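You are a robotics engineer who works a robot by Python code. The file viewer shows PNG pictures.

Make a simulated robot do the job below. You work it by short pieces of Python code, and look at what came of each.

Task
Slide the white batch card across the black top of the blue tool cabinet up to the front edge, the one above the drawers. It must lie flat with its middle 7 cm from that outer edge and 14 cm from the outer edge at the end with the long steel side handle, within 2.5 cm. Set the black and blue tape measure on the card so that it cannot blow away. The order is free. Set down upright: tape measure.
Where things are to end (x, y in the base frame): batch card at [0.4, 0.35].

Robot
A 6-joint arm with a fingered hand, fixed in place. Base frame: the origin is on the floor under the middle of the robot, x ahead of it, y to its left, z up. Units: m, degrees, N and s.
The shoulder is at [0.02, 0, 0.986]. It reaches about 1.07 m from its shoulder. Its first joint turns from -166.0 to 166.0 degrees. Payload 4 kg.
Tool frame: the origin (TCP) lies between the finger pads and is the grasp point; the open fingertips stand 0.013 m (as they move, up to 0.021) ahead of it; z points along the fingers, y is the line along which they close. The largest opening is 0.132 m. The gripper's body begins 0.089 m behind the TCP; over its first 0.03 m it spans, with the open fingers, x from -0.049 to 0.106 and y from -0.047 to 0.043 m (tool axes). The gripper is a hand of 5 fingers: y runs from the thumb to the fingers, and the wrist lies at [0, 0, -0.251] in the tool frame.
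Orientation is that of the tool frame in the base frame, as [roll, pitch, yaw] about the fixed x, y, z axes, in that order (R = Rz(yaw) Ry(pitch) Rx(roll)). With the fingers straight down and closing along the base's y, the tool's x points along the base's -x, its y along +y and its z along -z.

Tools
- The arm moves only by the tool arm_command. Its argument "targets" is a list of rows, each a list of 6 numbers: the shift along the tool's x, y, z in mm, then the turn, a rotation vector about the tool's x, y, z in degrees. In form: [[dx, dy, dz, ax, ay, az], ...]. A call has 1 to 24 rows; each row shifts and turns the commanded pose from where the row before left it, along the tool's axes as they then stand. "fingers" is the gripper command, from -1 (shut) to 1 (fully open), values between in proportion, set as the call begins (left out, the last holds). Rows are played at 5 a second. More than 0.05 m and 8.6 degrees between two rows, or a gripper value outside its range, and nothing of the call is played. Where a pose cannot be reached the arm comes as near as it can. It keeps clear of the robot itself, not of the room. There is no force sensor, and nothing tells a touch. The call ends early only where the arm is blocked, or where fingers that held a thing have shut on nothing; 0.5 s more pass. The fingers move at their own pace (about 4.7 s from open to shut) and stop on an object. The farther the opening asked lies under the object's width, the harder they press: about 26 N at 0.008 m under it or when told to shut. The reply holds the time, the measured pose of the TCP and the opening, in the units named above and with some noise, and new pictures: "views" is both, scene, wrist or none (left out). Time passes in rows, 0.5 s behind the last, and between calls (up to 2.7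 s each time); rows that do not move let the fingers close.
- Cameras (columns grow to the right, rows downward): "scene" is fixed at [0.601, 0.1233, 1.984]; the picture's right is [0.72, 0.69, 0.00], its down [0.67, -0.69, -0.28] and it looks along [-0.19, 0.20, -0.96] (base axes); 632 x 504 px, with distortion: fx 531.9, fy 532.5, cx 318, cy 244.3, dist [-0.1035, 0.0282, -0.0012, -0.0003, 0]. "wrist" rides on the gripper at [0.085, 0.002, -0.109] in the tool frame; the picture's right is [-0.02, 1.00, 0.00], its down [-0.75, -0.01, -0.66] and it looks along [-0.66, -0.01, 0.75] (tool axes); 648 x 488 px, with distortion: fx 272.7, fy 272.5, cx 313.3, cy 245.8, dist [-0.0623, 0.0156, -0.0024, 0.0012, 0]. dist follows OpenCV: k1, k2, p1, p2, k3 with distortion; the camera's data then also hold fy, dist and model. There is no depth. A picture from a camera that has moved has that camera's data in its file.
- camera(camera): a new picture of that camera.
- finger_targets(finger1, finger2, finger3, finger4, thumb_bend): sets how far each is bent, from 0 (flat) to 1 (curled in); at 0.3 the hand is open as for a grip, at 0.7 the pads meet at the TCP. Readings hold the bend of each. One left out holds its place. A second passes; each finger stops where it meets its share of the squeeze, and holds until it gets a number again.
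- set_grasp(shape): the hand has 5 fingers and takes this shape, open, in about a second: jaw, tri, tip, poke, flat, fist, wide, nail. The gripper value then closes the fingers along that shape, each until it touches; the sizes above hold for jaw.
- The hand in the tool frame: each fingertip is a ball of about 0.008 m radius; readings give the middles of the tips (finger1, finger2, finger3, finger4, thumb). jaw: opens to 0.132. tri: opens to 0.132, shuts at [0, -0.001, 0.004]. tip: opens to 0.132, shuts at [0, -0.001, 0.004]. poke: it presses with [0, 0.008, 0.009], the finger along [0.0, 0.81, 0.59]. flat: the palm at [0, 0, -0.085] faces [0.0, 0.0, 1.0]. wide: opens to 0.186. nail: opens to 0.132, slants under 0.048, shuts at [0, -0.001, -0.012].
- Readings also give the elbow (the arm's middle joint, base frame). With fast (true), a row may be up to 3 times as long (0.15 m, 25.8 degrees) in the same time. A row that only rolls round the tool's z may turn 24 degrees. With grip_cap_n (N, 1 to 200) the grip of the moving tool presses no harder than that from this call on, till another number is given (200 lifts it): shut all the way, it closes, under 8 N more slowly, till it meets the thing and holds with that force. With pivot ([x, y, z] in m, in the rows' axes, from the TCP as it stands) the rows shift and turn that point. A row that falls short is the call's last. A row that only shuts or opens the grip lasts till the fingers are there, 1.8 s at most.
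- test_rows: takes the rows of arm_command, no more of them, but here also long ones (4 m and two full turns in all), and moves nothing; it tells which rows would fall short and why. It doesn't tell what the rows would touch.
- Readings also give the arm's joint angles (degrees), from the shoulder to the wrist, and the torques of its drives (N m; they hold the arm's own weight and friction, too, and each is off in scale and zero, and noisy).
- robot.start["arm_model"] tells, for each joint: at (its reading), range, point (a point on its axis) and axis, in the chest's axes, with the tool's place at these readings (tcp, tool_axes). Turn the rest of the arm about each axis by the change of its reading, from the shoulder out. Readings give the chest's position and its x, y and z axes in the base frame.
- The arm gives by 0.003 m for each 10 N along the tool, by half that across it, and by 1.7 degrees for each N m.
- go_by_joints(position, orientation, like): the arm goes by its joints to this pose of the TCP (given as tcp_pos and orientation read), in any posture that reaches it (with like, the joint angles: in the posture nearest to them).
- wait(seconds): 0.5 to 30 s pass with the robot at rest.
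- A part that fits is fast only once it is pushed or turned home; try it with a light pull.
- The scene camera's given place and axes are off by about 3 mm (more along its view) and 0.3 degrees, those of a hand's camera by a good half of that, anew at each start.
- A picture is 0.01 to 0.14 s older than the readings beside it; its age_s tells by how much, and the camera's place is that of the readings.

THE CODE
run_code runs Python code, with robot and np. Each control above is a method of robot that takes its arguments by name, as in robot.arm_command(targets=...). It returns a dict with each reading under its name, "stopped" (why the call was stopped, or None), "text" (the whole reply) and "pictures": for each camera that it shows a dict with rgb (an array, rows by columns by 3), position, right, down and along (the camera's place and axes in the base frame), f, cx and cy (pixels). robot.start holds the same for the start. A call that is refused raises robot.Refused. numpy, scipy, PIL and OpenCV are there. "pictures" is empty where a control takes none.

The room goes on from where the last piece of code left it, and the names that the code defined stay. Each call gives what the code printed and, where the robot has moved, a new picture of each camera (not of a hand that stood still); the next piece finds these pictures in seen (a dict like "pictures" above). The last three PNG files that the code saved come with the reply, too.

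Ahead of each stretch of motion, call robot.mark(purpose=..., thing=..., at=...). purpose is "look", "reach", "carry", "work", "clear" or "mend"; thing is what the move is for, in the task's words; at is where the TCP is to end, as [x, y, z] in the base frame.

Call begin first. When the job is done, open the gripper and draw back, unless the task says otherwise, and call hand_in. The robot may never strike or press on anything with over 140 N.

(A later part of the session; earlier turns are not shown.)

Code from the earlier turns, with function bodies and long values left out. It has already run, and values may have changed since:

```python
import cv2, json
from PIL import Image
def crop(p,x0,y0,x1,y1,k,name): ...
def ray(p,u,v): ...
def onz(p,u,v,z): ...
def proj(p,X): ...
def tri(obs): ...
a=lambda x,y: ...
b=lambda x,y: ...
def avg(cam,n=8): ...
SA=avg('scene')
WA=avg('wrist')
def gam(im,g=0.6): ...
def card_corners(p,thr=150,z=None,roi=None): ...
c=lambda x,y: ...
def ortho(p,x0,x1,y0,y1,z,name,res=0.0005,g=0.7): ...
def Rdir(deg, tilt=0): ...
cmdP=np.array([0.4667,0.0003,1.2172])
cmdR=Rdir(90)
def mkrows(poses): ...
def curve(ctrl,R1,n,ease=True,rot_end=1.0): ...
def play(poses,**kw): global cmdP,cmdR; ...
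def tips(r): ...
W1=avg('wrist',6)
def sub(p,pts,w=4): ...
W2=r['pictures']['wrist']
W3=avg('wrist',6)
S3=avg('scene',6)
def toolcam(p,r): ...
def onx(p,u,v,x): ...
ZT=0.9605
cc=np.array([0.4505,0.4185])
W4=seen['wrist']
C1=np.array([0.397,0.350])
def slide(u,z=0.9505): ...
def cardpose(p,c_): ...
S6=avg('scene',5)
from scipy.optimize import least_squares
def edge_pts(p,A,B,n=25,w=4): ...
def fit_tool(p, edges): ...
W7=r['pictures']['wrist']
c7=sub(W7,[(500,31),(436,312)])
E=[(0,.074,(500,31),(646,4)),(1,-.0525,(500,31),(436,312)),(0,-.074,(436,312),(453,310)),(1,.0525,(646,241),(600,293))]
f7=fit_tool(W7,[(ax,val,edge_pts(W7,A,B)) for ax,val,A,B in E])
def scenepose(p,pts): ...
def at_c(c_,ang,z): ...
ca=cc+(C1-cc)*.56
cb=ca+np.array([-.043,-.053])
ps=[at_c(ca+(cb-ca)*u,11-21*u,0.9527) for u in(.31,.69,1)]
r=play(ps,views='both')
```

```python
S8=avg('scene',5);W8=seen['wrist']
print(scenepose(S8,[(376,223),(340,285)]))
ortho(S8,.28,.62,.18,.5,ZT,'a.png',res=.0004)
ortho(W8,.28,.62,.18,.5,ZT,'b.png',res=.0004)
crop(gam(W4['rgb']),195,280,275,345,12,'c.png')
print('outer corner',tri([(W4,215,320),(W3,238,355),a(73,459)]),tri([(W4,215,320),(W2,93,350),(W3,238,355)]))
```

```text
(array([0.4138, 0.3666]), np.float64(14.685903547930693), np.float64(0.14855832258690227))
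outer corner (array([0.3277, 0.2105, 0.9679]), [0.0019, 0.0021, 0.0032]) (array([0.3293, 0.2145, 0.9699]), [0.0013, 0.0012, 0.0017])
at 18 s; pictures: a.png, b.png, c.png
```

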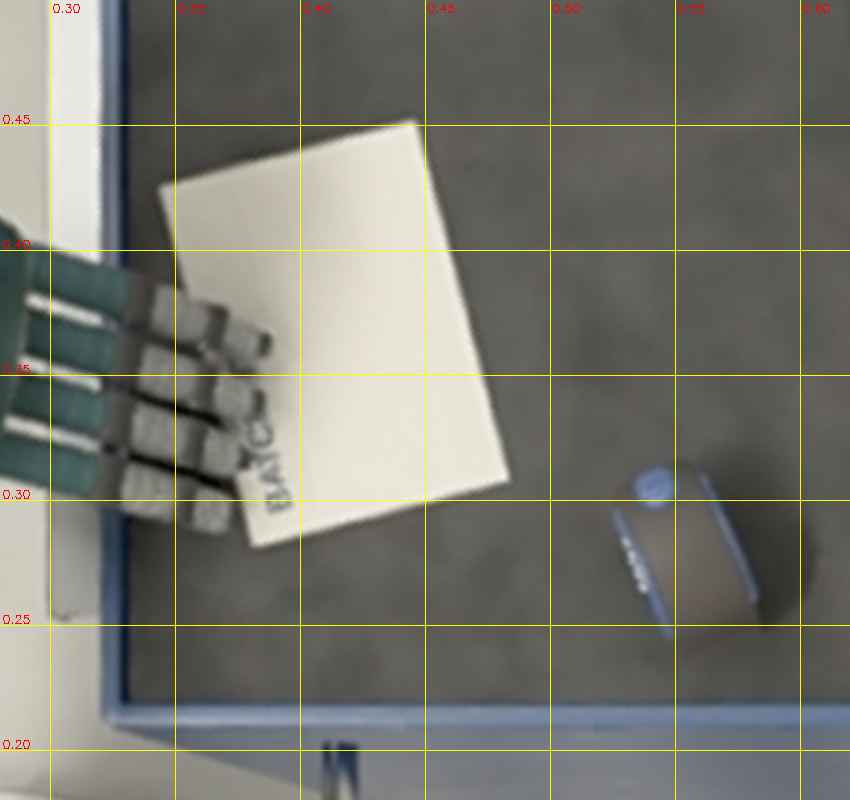

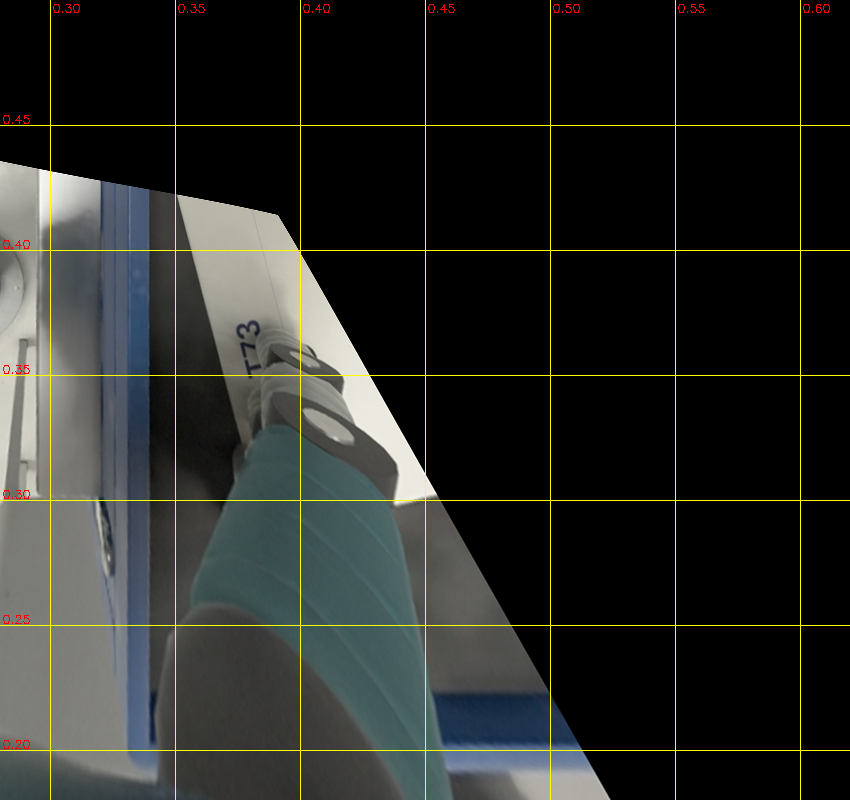

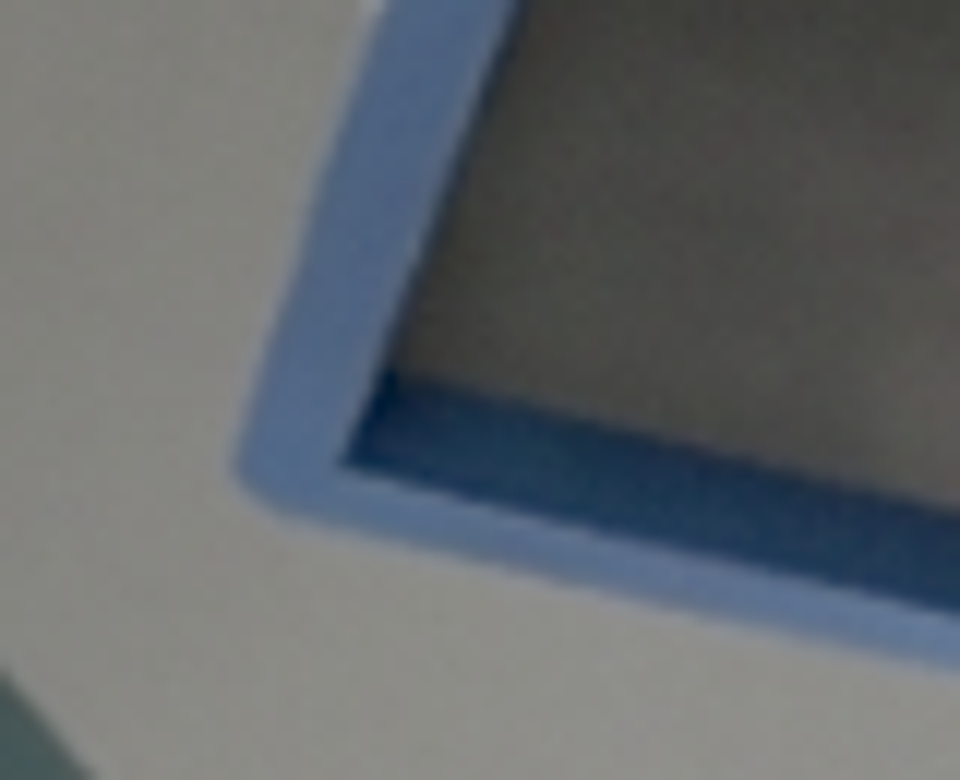

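```python
s0=np.array([0.451,0.363]);s1=s0+[-.037,-.037]
hop=[at_c(cb+(s0-cb)*u,-10+30*u,z) for u,z in((.02,.960),(.2,.967),(.48,.969),(.76,.968),(.95,.963),(1,.9565),(1,.9525))]
robot.mark(purpose="reach",thing="batch card",at=[float(v) for v in hop[-1][0]])
r=play(hop)
ps=[at_c(s0+(s1-s0)*u,20-23*u,0.9525) for u in(.08,.26,.47,.68,.88,1)]
robot.mark(purpose="work",thing="batch card",at=[float(v) for v in ps[-1][0]])
r=play(ps,views='both')
ortho(r['pictures']['scene'],.28,.62,.18,.5,ZT,'a.png',res=.0004)
ortho(r['pictures']['wrist'],.28,.62,.18,.5,ZT,'b.png',res=.0004)
```

```text
t: 19.5
tcp_pos: [0.3565, 0.3288, 0.9541]
orientation: [179.7, -0.1, 110.1]
gripper_width: 0.1847
shape: wide
bend: [0.01, 0.03, 0.02, 0.02, 0.0]
fingertips: [[0.035, 0.1033, -0.0129], [0.0124, 0.1008, -0.0118], [-0.0121, 0.1027, -0.0128], [-0.0349, 0.1018, -0.0136], [0.0007, -0.1032, -0.017]]
joint angles: [-44.5, 17.1, 0.0, 113.7, 0.1, 48.9, 24.3]
joint torques: [0.74, -17.59, 0.45, -7.11, 0.01, -0.11, -0.04]
elbow: [0.144, 0.1208, 1.4074]
joints allow a turn about the tool's z of: [140.0, -190.0]
chest position: [0.0003, -0.001, 0.9841]
chest axes: [[1.0, 0.0, 0.0], [0.0, 1.0, 0.0], [0.0, 0.0, 1.0]] 
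stopped None cmd [0.3552 0.3281 0.9525] [180.   0. 110.]
tips [[0.4414 0.3971 0.9676]
 [0.4468 0.375  0.9664]
 [0.457  0.3527 0.9674]
 [0.464  0.331  0.9682]
 [0.2593 0.2939 0.9706]]
t: 21.3
tcp_pos: [0.3121, 0.3316, 0.9529]
orientation: [179.4, -0.2, 87.0]
gripper_width: 0.1852
shape: wide
bend: [0.0, 0.01, 0.02, 0.02, 0.0]
fingertips: [[0.035, 0.1033, -0.0129], [0.0125, 0.1029, -0.0126], [-0.0121, 0.1027, -0.0128], [-0.0349, 0.1018, -0.0136], [0.0007, -0.1032, -0.017]]
joint angles: [-48.9, 14.1, 0.0, 118.4, 0.5, 47.1, 51.4]
joint torques: [0.6, -16.85, 0.64, -6.66, 0.07, 0.29, -0.03]
elbow: [0.1205, 0.1138, 1.4161]
joints allow a turn about the tool's z of: [120.0, -220.0]
chest position: [0.0003, -0.001, 0.9841]
chest axes: [[1.0, 0.0, 0.0], [0.0, 1.0, 0.0], [0.0, 0.0, 1.0]] 
stopped None cmd [0.3121 0.3313 0.9525] [-180.    0.   87.]
tips [[0.4169 0.3611 0.967 ]
 [0.4154 0.3387 0.9666]
 [0.4139 0.3141 0.9667]
 [0.4118 0.2914 0.9674]
 [0.2089 0.3377 0.9688]]
at 21 s; pictures: scene, wrist, a.png, b.png
```

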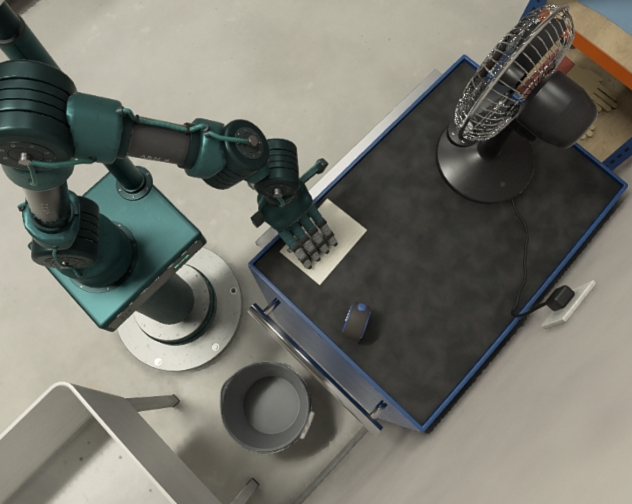

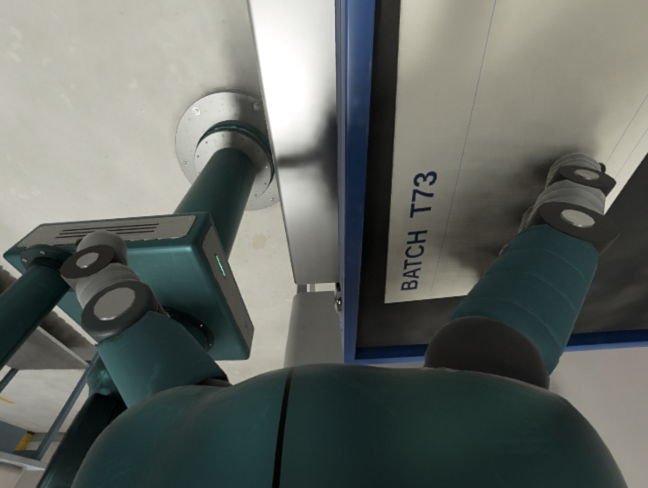

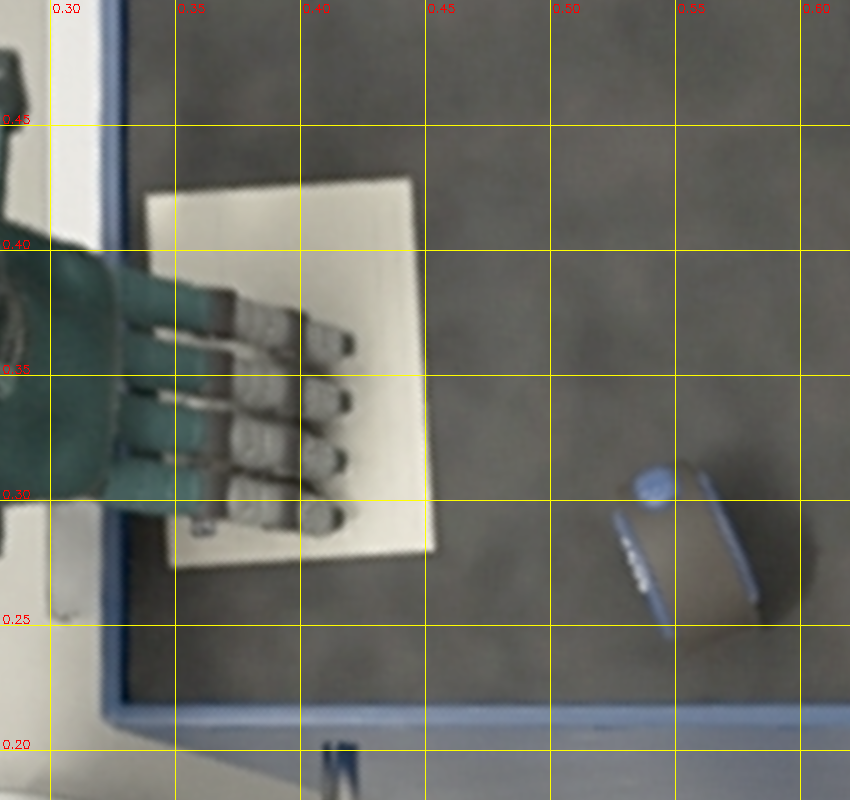

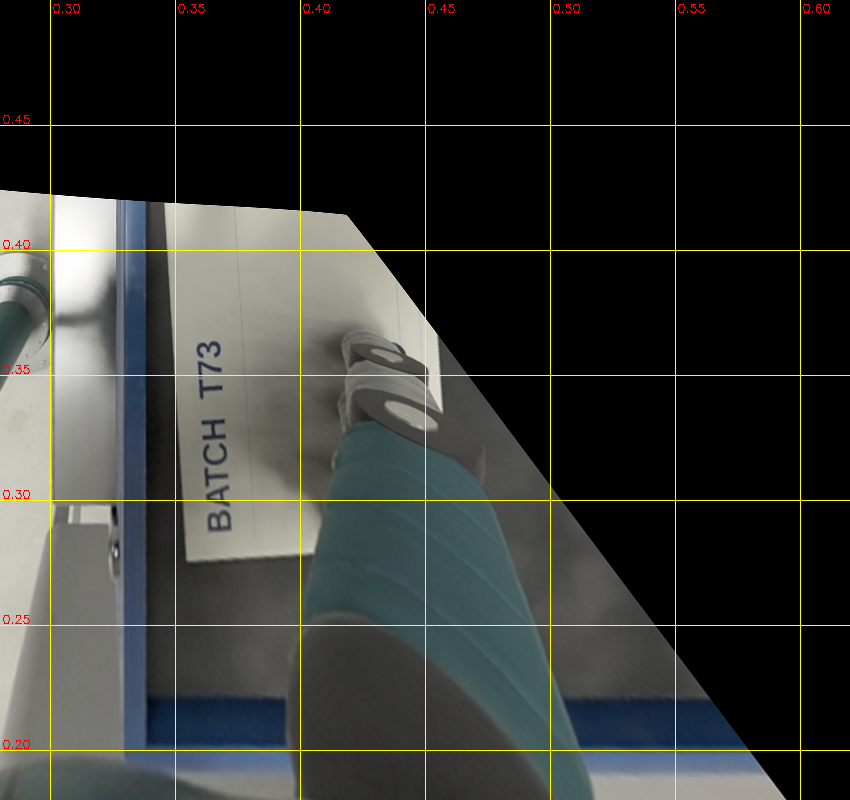

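```python
print(scenepose(seen['scene'],[(367,229),(320,285)]))
def draw_tape(p,c_,ang,box,k,name,hw=.0185,R=.027,zc=.034):
    x0,y0,x1,y1=box
    im=cv2.resize(gam(np.asarray(p['rgb'],float)).astype(np.uint8)[y0:y1,x0:x1],None,fx=k,fy=k,interpolation=cv2.INTER_CUBIC)
    n=np.array([np.cos(np.radians(ang)),np.sin(np.radians(ang)),0]);l=np.array([-n[1],n[0],0]);th=np.linspace(0,2*np.pi,50)
    for sg in(-1,1):
        X=np.array([*c_,ZT+zc])+sg*hw*n+R*(np.cos(th)[:,None]*l+np.sin(th)[:,None]*np.array([0,0,1]))
        cv2.polylines(im,[((proj(p,X)+.5-[x0,y0])*k).astype(np.int32)],True,(255,0,0) if sg<0 else (0,255,0),1)
    return im
tc=(.560,.275)
ims=[draw_tape(W1,tc,23.7,(310,285,410,385),5,''),draw_tape(W3,tc,23.7,(523,265,648,390),4,''),draw_tape(W7,tc,23.7,(523,325,648,450),4,''),draw_tape(SA,(tc[0]-.0045,tc[1]-.003),23.7,(332,297,382,347),10,'')]
Image.fromarray(np.vstack([np.hstack(ims[:2]),np.hstack(ims[2:])])).save('a.png')
ps=curve([[0.312,0.331,1.06],[0.42,0.31,1.10],[*tc,1.075]],Rdir(23.7),12)
print(np.array([p for p,_ in ps]));print(robot.test_rows(targets=mkrows(ps))['text'])
```

```text
(array([0.3961, 0.3508]), np.float64(3.7522862593164374), np.float64(0.14845500035266518))
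[[0.3123 0.3313 0.9589]
 [0.3141 0.3309 0.9765]
 [0.3213 0.3294 1.0021]
 [0.3386 0.3257 1.0305]
 [0.3671 0.3197 1.0547]
 [0.4031 0.3119 1.0709]
 [0.4414 0.3033 1.0795]
 [0.4784 0.2947 1.0822]
 [0.511  0.287  1.0812]
 [0.5369 0.2807 1.0786]
 [0.5539 0.2765 1.0761]
 [0.56   0.275  1.075 ]]
every row is in reach
fingertips at the last pose, as now bent (base frame): [[0.641, 0.349, 1.088], [0.65, 0.328, 1.088], [0.658, 0.306, 1.088], [0.668, 0.285, 1.088], [0.466, 0.234, 1.092]]
at 21 s; pictures: scene, wrist, a.png
```

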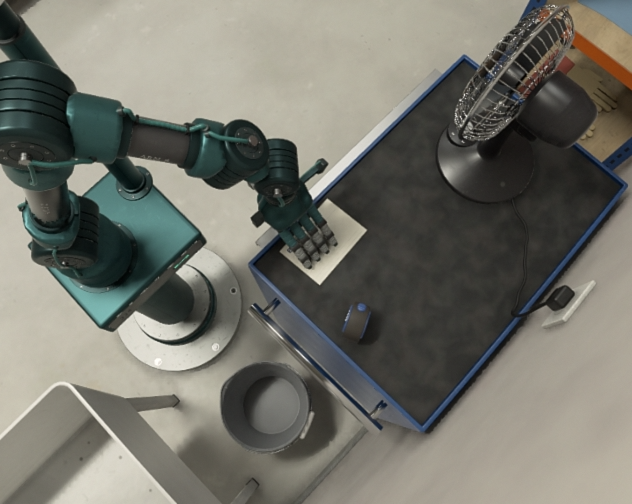

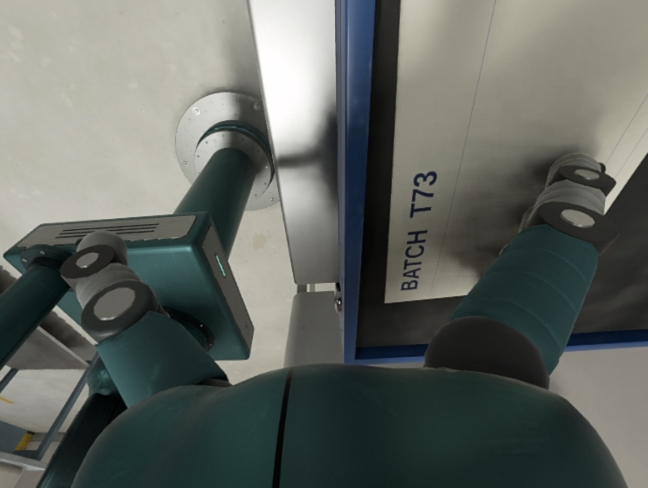

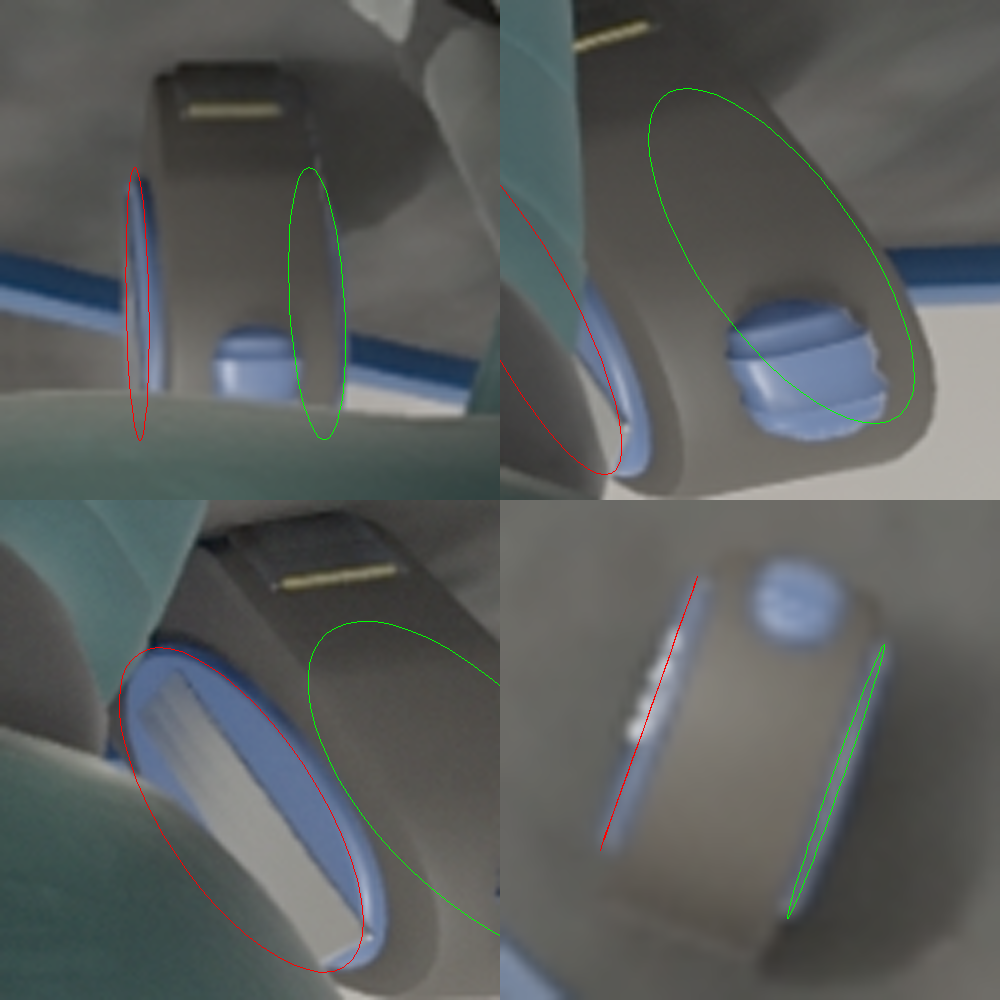

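```python
robot.mark(purpose="reach",thing="tape measure",at=[0.560,0.275,1.002])
r=play(ps,fingers=0.42)
r=robot.set_grasp(shape='tri');print(r['text'],tips(r))
```

```text
t: 24.1
tcp_pos: [0.5621, 0.2773, 1.0759]
orientation: [-179.8, -0.1, 113.5]
gripper_width: 0.1314
shape: wide
bend: [0.3, 0.3, 0.29, 0.29, 0.3]
fingertips: [[0.0353, 0.0748, 0.0043], [0.012, 0.0731, 0.006], [-0.0124, 0.0731, 0.0061], [-0.0348, 0.0742, 0.0047], [-0.0003, -0.0756, 0.0031]]
joint angles: [-26.9, 28.3, 0.0, 74.5, -0.5, 77.3, 3.9]
joint torques: [0.13, -27.35, 0.38, -8.86, 0.15, -0.09, -0.08]
elbow: [0.2443, 0.1143, 1.3696]
joints allow a turn about the tool's z of: [170.0, -170.0]
chest position: [0.0003, -0.001, 0.9841]
chest axes: [[1.0, 0.0, 0.0], [0.0, 1.0, 0.0], [0.0, 0.0, 1.0]] 
stopped None cmd [0.56  0.275 1.075] [180.    0.  113.7]
tips [[0.6166 0.3395 1.0714]
 [0.6243 0.3175 1.0697]
 [0.6341 0.2951 1.0695]
 [0.644  0.275  1.0709]
 [0.4929 0.2469 1.0731]]
t: 25.0
tcp_pos: [0.5619, 0.2774, 1.0759]
orientation: [-179.9, 0.0, 113.5]
gripper_width: 0.1314
shape: tri
bend: [0.05, 0.3, 0.29, 0.03, 0.28]
fingertips: [[0.0351, 0.0983, -0.0088], [0.012, 0.0731, 0.006], [-0.0124, 0.0731, 0.0061], [-0.0354, 0.1006, -0.01], [-0.0003, -0.0756, 0.0031]]
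joint angles: [-27.0, 28.3, 0.0, 74.6, -0.2, 77.2, 3.7]
joint torques: [0.82, -26.61, 0.39, -9.06, 0.08, -0.1, -0.02]
elbow: [0.2439, 0.1135, 1.3681]
chest position: [0.0003, -0.001, 0.9841]
chest axes: [[1.0, 0.0, 0.0], [0.0, 1.0, 0.0], [0.0, 0.0, 1.0]] [[0.6381 0.3488 1.0845]
 [0.6241 0.3175 1.0698]
 [0.6339 0.2952 1.0697]
 [0.6683 0.2851 1.0857]
 [0.4927 0.247  1.0729]]
at 25 s; pictures: scene, wrist
```

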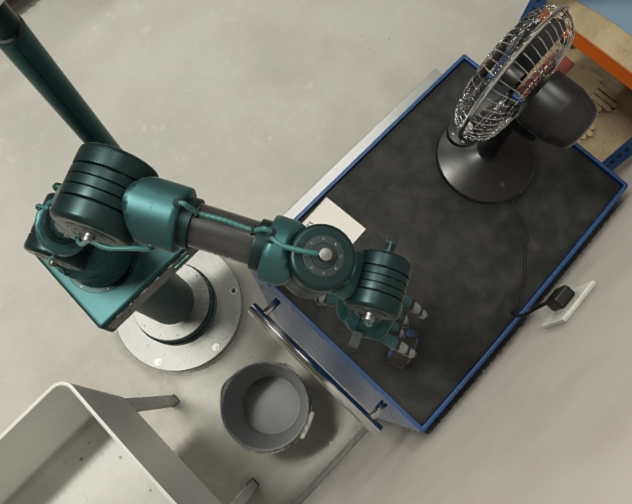

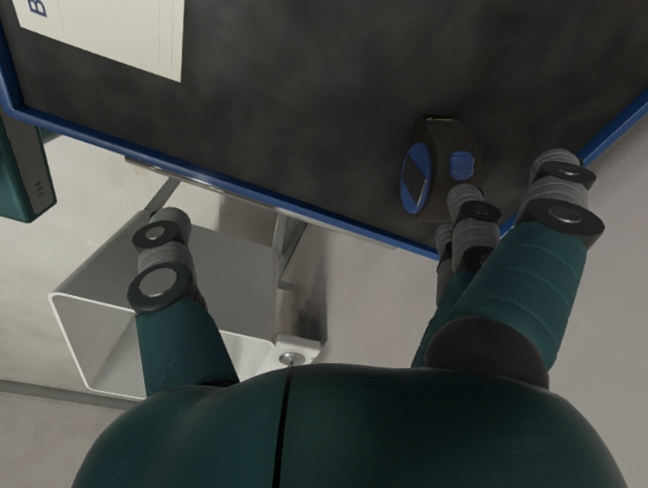

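```python
W9=avg('wrist',6);S9=avg('scene',6)
crop(gam(W9['rgb']),385,100,505,235,8,'a.png');crop(gam(S9['rgb']),370,305,450,385,12,'b.png')
ortho(W9,.3,.8,.18,.5,ZT,'c.png',res=.0005)
print(np.abs(W9['rgb'][110:220,395:485]-seen['wrist']['rgb'][110:220,395:485]).mean())
print(sub(S9,[(367,229),(327,198)],3),[onz(S9,*q,ZT) for q in sub(S9,[(367,229),(327,198)],3)])
print(onz(W9,181,82,ZT),onz(W9,19,26,ZT))
```

```text
1.089219977553311
[[365.4798 228.4468]
 [324.8782 196.2325]] [array([0.4404, 0.4284, 0.9605]), array([0.3331, 0.4217, 0.9605])]
[0.4538 0.2841 0.9605] [0.3477 0.2783 0.9605]
at 25 s; pictures: a.png, b.png, c.png
```

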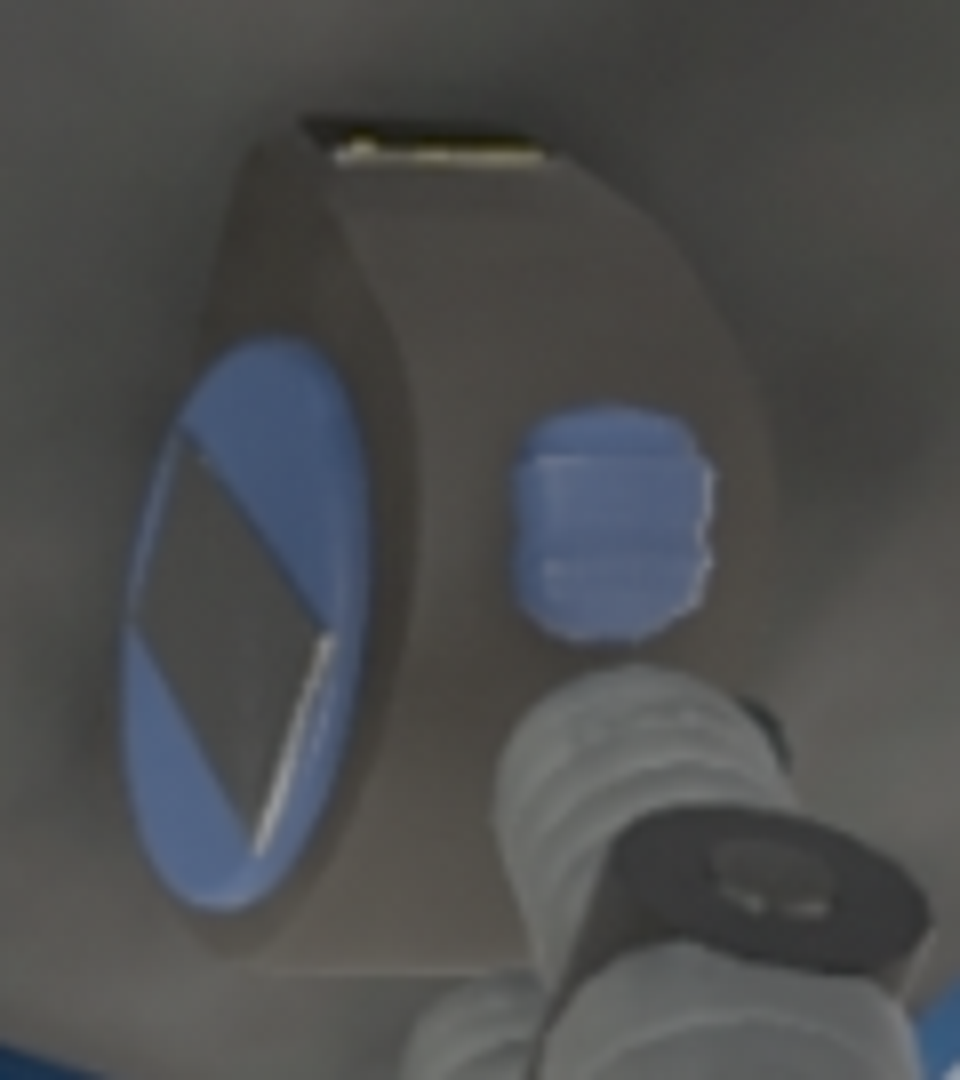

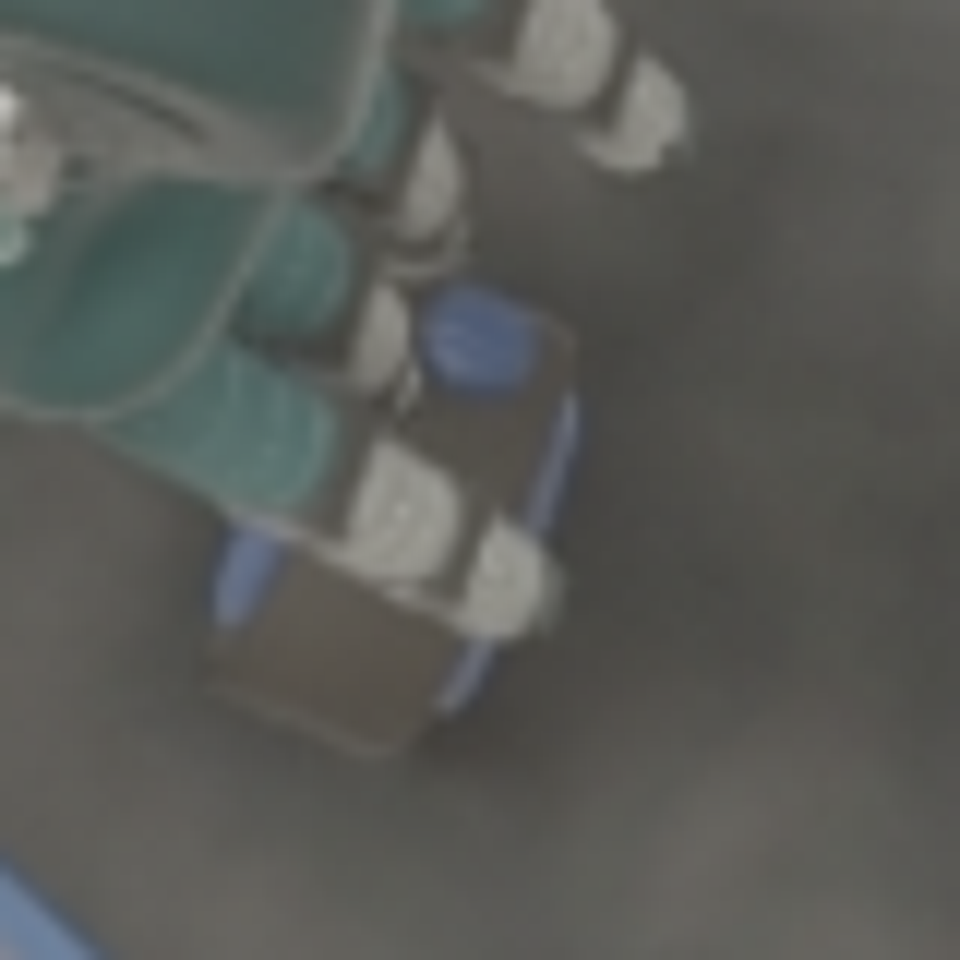

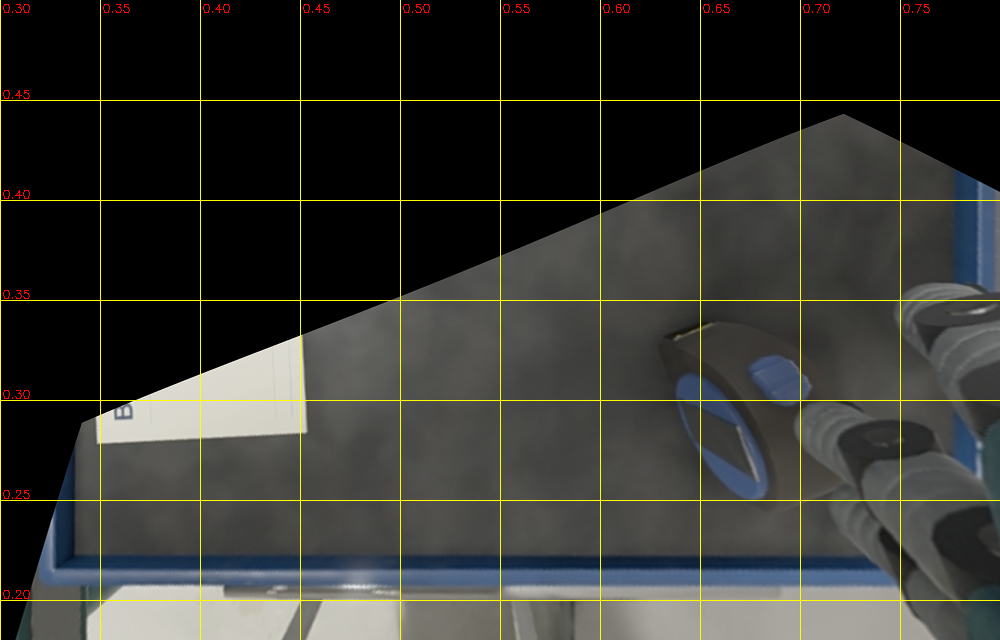

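```python
e=lambda x,y:(S9,370+x/12-.5,305+y/12-.5)
w=lambda x,y:(W9,385+x/8-.5,100+y/8-.5)
print('button',tri([e(478,338),w(618,520)]))
r1,r2,l2=[onz(*e(*q),ZT+.034) for q in((570,393),(445,712),(228,625))];print(r1,r2,l2,np.degrees(np.arctan2(*(r1-r2)[1::-1]))-90)
# left disc outline in the wrist picture
out=[(280,337),(330,360),(362,440),(370,550),(355,700),(310,830),(225,912),(160,875),(128,780),(124,660),(145,520),(185,410),(230,352)]
def res(x):
    n=np.array([np.cos(np.radians(x[2])),np.sin(np.radians(x[2])),0]);C=np.array([x[0],x[1],ZT+.0345])-.0175*n;o_=[]
    for q in out:
        o,d=ray(*w(*q));X=o+d*((C-o)@n)/(d@n);o_.append((np.linalg.norm(X-C)-x[3])*1000)
    return o_
f=least_squares(res,[.66,.3,22,.027]);print(f.x,np.std(f.fun))
print('hook',onz(*w(335,155),ZT+.009),onz(*w(545,158),ZT+.009))
tc=f.x[:2];ang=f.x[2]
Image.fromarray(np.hstack([draw_tape(W9,tc,ang,(380,105,505,230),4,''),draw_tape(S9,tc-[.0045,.003],ang,(378,322,428,372),10,'')])).save('a.png')
```

```text
button (array([0.6424, 0.3217, 1.025 ]), [0.0029, 0.0029])
[0.6582 0.3288 0.9945] [0.6764 0.2791 0.9945] [0.6435 0.2659 0.9945] 20.153735938617302
[ 0.6548  0.3    18.8098  0.0287] 1.2239870264771235
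hook [0.6326 0.3315 0.9695] [0.6514 0.3392 0.9695]
at 25 s; pictures: a.png
```

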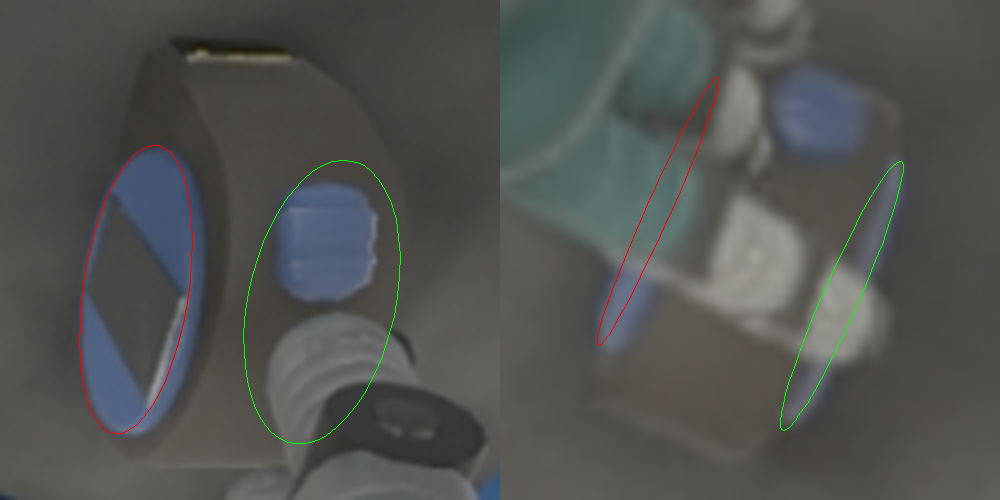

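```python
print('wall foot',onz(WA,300,125,0))
cmdP=np.array([0.5618,0.2768,1.0758])
G=np.array([0.6555,0.3005,1.004])
robot.mark(purpose="reach",thing="tape measure",at=G.tolist())
ps=curve([[0.658,0.301,1.085],[0.6555,0.3005,1.08],G],Rdir(21),11,rot_end=.6)
r=play(ps,fingers=0.05,views='both')
```

```text
wall foot [ 0.7886 -0.0666  0.    ]
t: 27.8
tcp_pos: [0.654, 0.2984, 1.0035]
orientation: [-179.9, -0.1, 111.1]
gripper_width: 0.0695
shape: tri
bend: [0.01, 0.49, 0.49, 0.0, 0.49]
fingertips: [[0.0349, 0.1027, -0.012], [0.012, 0.0421, 0.0055], [-0.0124, 0.0422, 0.0048], [-0.0355, 0.1014, -0.012], [-0.0006, -0.0466, 0.0034]]
joint angles: [-25.2, 43.6, 0.0, 58.0, -0.7, 78.5, 4.8]
joint torques: [1.0, -32.85, 0.44, -9.08, 0.08, -0.19, -0.15]
elbow: [0.3321, 0.1459, 1.2857]
joints allow a turn about the tool's z of: [170.0, -170.0]
chest position: [0.0003, -0.001, 0.9841]
chest axes: [[1.0, 0.0, 0.0], [0.0, 1.0, 0.0], [0.0, 0.0, 1.0]] 
stopped None cmd [0.6555 0.3005 1.004 ] [180.   0. 111.]
tips [[0.7373 0.3679 1.0154]
 [0.6889 0.3248 0.9979]
 [0.6978 0.302  0.9986]
 [0.7614 0.3018 1.0153]
 [0.6107 0.2811 1.0002]]
at 28 s; pictures: scene, wrist
```

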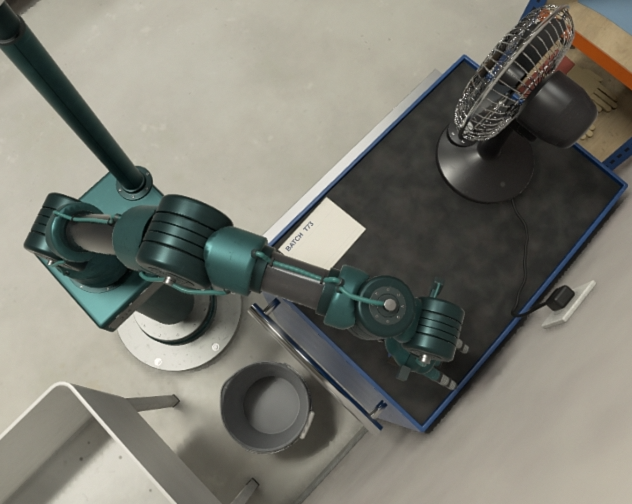

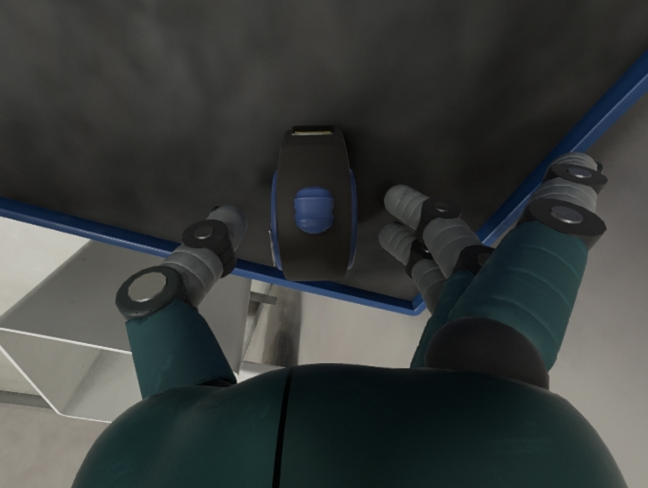

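```python
cmdP=np.array([0.654,0.2986,1.0033])
W10=r['pictures']['wrist']
r=play([(cmdP,cmdR)],fingers=-1,grip_cap_n=20,views='both')
```

```text
t: 30.5
tcp_pos: [0.6539, 0.2985, 1.003]
orientation: [-179.9, -0.1, 111.1]
gripper_width: 0.0273
shape: tri
bend: [0.13, 0.63, 0.63, 0.13, 0.6]
fingertips: [[0.0348, 0.0911, -0.0033], [0.0122, 0.0192, 0.005], [-0.0124, 0.0186, 0.0049], [-0.0353, 0.0905, -0.0023], [0.0002, -0.0251, 0.0037]]
joint angles: [-25.2, 43.6, 0.0, 58.1, -0.7, 78.3, 4.8]
joint torques: [0.61, -33.62, 0.11, -10.07, 0.11, -0.15, -0.09]
elbow: [0.3321, 0.1459, 1.2857]
joints allow a turn about the tool's z of: [170.0, -170.0]
chest position: [0.0003, -0.001, 0.9841]
chest axes: [[1.0, 0.0, 0.0], [0.0, 1.0, 0.0], [0.0, 0.0, 1.0]] 
stopped None cmd [0.654  0.2986 1.0033] [180.   0. 111.]
tips [[0.7264 0.3638 1.0062]
 [0.6674 0.3168 0.998 ]
 [0.6757 0.2936 0.998 ]
 [0.751  0.2981 1.0051]
 [0.6304 0.2897 0.9993]]
at 30 s; pictures: scene, wrist
```

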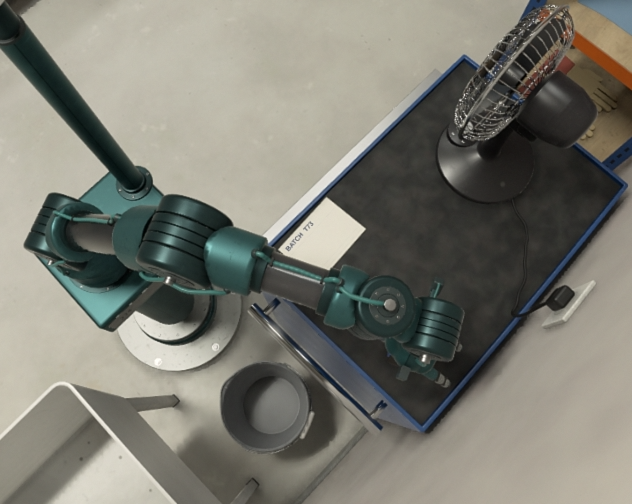

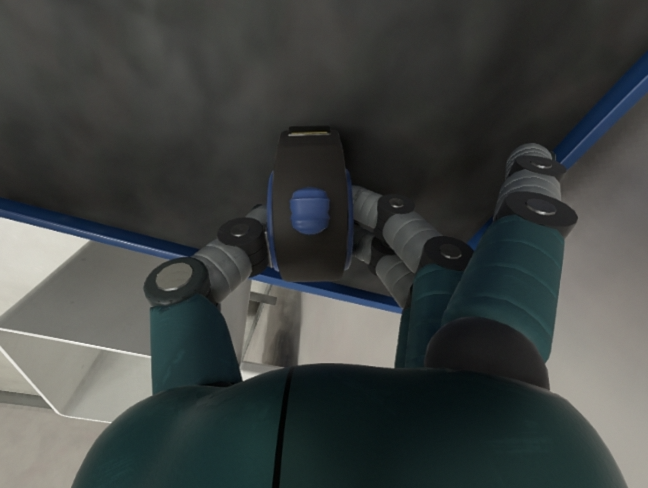

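```python
W11=r['pictures']['wrist'];S11=r['pictures']['scene']
q=[onz(S11,*x,ZT) for x in sub(S11,[(366,228),(325,196),(279,250)],3)];print(q,(q[0]+q[2])/2)
D=np.array([0.400,0.355,1.003])
robot.mark(purpose="carry",thing="tape measure",at=D.tolist())
ps=curve([[0.654,0.2986,1.075],[0.400,0.355,1.08],D+[0,0,.012]],Rdir(3),13,rot_end=.9)
r=play(ps,views='both')
W12=r['pictures']['wrist']
Image.fromarray(cv2.resize(np.hstack([gam(W11['rgb'].astype(float))[105:305,230:400],gam(W12['rgb'].astype(float))[105:305,230:400]]).astype(np.uint8),None,fx=4,fy=4,interpolation=cv2.INTER_CUBIC)).save('a.png')
```

```text
[array([0.4404, 0.4284, 0.9605]), array([0.3331, 0.4218, 0.9605]), array([0.3431, 0.2745, 0.9605])] [0.3917 0.3515 0.9605]
t: 33.5
tcp_pos: [0.4019, 0.3557, 1.0143]
orientation: [-179.9, -0.2, 93.0]
gripper_width: 0.0272
shape: tri
bend: [0.27, 0.63, 0.63, 0.24, 0.6]
fingertips: [[0.0353, 0.0782, 0.0038], [0.0122, 0.0192, 0.005], [-0.0124, 0.0186, 0.0049], [-0.0344, 0.0795, 0.003], [0.0002, -0.0251, 0.0037]]
joint angles: [-42.8, 19.3, 0.0, 99.4, -0.4, 61.2, 40.1]
joint torques: [1.15, -23.26, 0.4, -9.55, 0.0, -0.07, -0.07]
elbow: [0.1581, 0.1296, 1.4005]
joints allow a turn about the tool's z of: [130.0, -210.0]
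chest position: [0.0003, -0.001, 0.9841]
chest axes: [[1.0, 0.0, 0.0], [0.0, 1.0, 0.0], [0.0, 0.0, 1.0]] 
stopped None cmd [0.4   0.355 1.015] [180.   0.  93.]
tips [[0.4781 0.3951 1.0105]
 [0.4204 0.3689 1.0093]
 [0.4211 0.3443 1.0093]
 [0.4831 0.3255 1.011 ]
 [0.3768 0.3546 1.0106]]
at 34 s; pictures: scene, wrist, a.png
```

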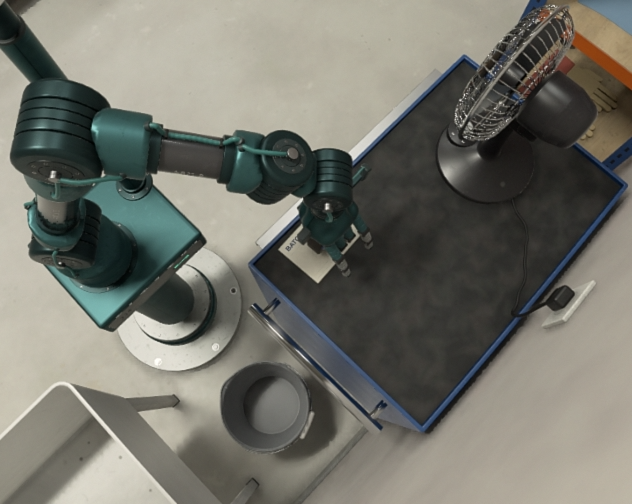

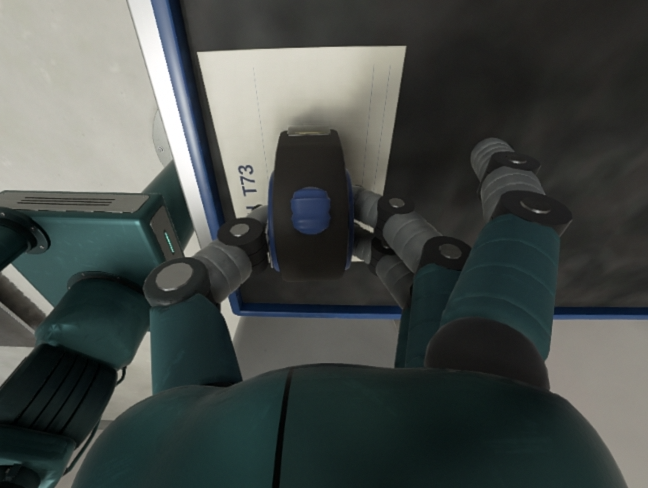

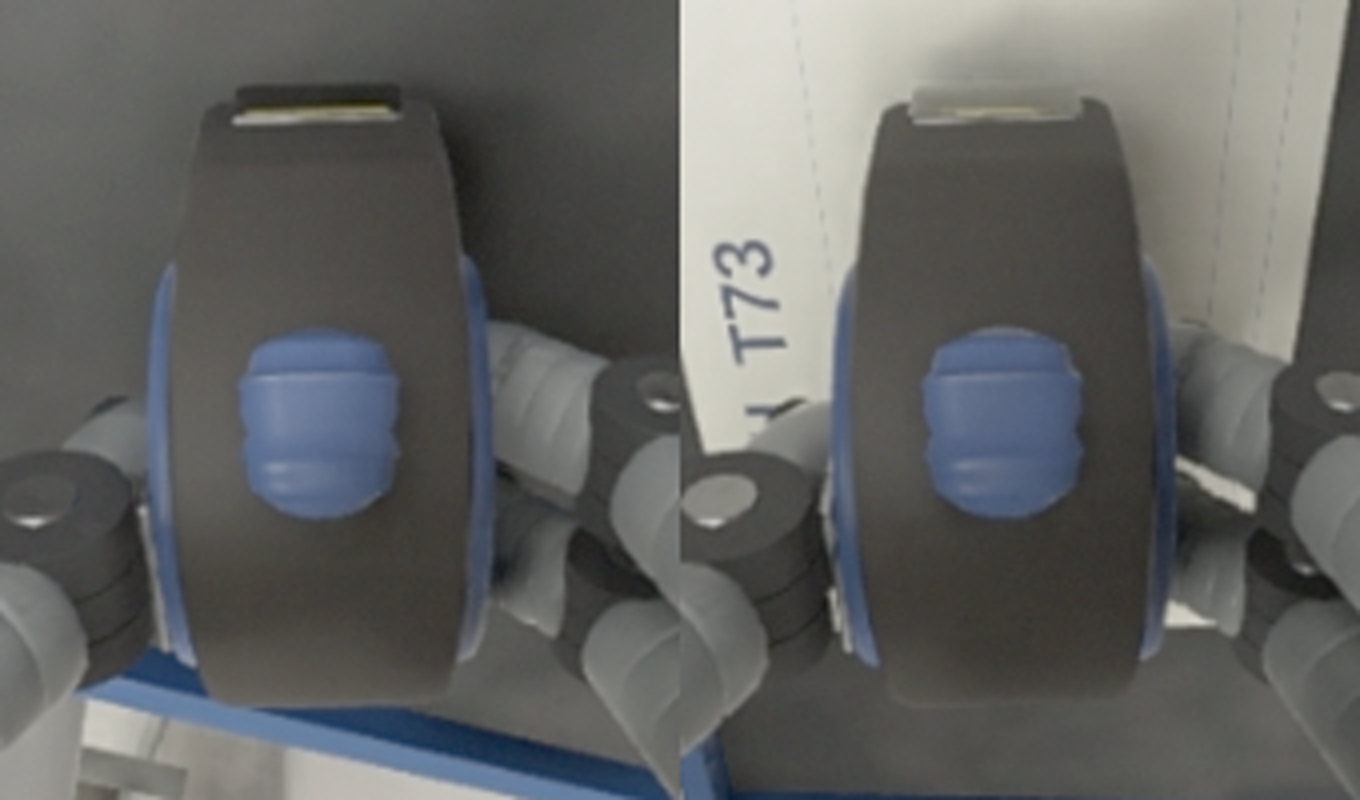

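```python
r=play(curve([[0.399,0.355,1.0025]],Rdir(3),4),views='wrist')
robot.mark(purpose="clear",thing="tape measure",at=[0.399,0.355,1.0025])
r=play([(cmdP,cmdR)],fingers=0.1,views='both')
```

```text
t: 34.5
tcp_pos: [0.4002, 0.3556, 1.0028]
orientation: [-179.9, -0.2, 93.1]
gripper_width: 0.0272
shape: tri
bend: [0.27, 0.63, 0.63, 0.24, 0.6]
fingertips: [[0.0353, 0.0782, 0.0038], [0.0122, 0.0192, 0.005], [-0.0124, 0.0186, 0.0049], [-0.0344, 0.0795, 0.003], [0.0002, -0.0251, 0.0037]]
joint angles: [-43.0, 19.7, 0.0, 100.6, -0.4, 59.6, 40.3]
joint torques: [0.47, -22.86, 0.51, -9.01, 0.03, -0.21, -0.1]
elbow: [0.1581, 0.1309, 1.4002]
joints allow a turn about the tool's z of: [130.0, -210.0]
chest position: [0.0003, -0.001, 0.9841]
chest axes: [[1.0, 0.0, 0.0], [0.0, 1.0, 0.0], [0.0, 0.0, 1.0]] 
stopped None cmd [0.399  0.355  1.0025] [180.   0.  93.]
tips [[0.4764 0.3951 0.999 ]
 [0.4187 0.3688 0.9978]
 [0.4194 0.3442 0.9978]
 [0.4814 0.3256 0.9995]
 [0.3751 0.3545 0.9991]]
t: 36.4
tcp_pos: [0.3987, 0.357, 1.0023]
orientation: [-179.9, -0.2, 93.1]
gripper_width: 0.0727
shape: tri
bend: [0.01, 0.48, 0.48, 0.02, 0.48]
fingertips: [[0.0349, 0.1032, -0.0121], [0.012, 0.0444, 0.005], [-0.0121, 0.0439, 0.0049], [-0.0346, 0.1021, -0.0118], [0.0, -0.0464, 0.0031]]
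joint angles: [-43.0, 19.8, 0.0, 100.7, -0.4, 59.5, 40.3]
joint torques: [0.6, -21.74, 0.56, -8.59, -0.01, -0.12, -0.13]
elbow: [0.1581, 0.1309, 1.4002]
joints allow a turn about the tool's z of: [130.0, -210.0]
chest position: [0.0003, -0.001, 0.9841]
chest axes: [[1.0, 0.0, 0.0], [0.0, 1.0, 0.0], [0.0, 0.0, 1.0]] 
stopped None cmd [0.399  0.355  1.0025] [180.   0.  93.]
tips [[0.4999 0.3974 1.0143]
 [0.4424 0.3714 0.9973]
 [0.4432 0.3473 0.9973]
 [0.5025 0.3279 1.0138]
 [0.3524 0.3545 0.9993]]
at 36 s; pictures: scene, wrist
```

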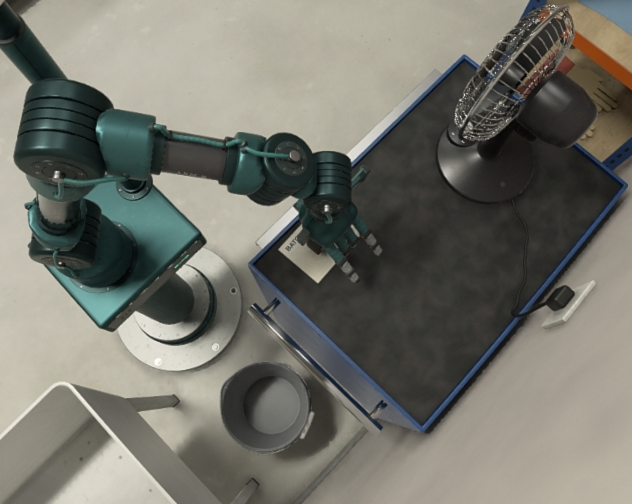

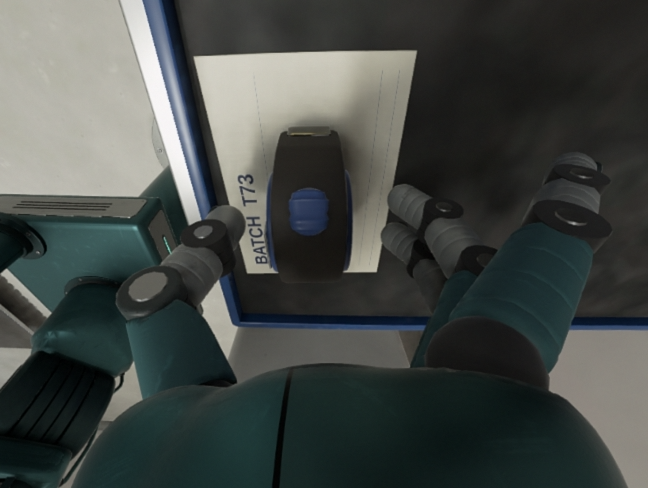

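```python
robot.mark(purpose="clear",thing="tape measure",at=[0.40,0.17,1.19])
r=play(curve([[0.399,0.355,1.15],[0.399,0.355,1.20],[0.40,0.17,1.19]],Rdir(3),12),fingers=1,views='both')
SF=avg('scene',5)
q=np.array([onz(SF,*x,ZT) for x in sub(SF,[(366,228),(325,196),(279,250),(318,284)],3)]);m=q.mean(0)
corner=onz(*a(73,459),ZT+.011)
print(q,m,'from outer edges',m[:2]-corner[:2])
ortho(SF,.28,.62,.18,.5,ZT,'a.png',res=.0004)
```

```text
t: 39.2
tcp_pos: [0.4011, 0.1708, 1.192]
orientation: [-179.9, -0.3, 93.0]
gripper_width: 0.1317
shape: tri
bend: [0.01, 0.3, 0.3, 0.01, 0.3]
fingertips: [[0.0349, 0.1032, -0.0121], [0.0119, 0.0736, 0.0053], [-0.012, 0.0739, 0.0049], [-0.0346, 0.1021, -0.0118], [-0.0005, -0.0759, 0.0028]]
joint angles: [-23.4, 2.0, 0.0, 93.8, -3.0, 84.2, 23.3]
joint torques: [0.63, -13.86, 0.08, -9.46, -0.03, -0.07, -0.05]
elbow: [0.0714, 0.0226, 1.4388]
joints allow a turn about the tool's z of: [150.0, -190.0]
chest position: [0.0003, -0.001, 0.9841]
chest axes: [[1.0, 0.0, 0.0], [0.0, 1.0, 0.0], [0.0, 0.0, 1.0]] 
stopped None cmd [0.4  0.17 1.19] [180.   0.  93.]
tips [[0.5024 0.211  1.2041]
 [0.474  0.1866 1.1866]
 [0.4755 0.1627 1.1869]
 [0.5049 0.1415 1.2034]
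 [0.3253 0.1663 1.1893]]
[[0.4404 0.4284 0.9605]
 [0.3331 0.4217 0.9605]
 [0.3431 0.2744 0.9605]
 [0.4483 0.2802 0.9605]] [0.3912 0.3512 0.9605] from outer edges [0.0658 0.1409]
at 39 s; pictures: scene, wrist, a.png
```

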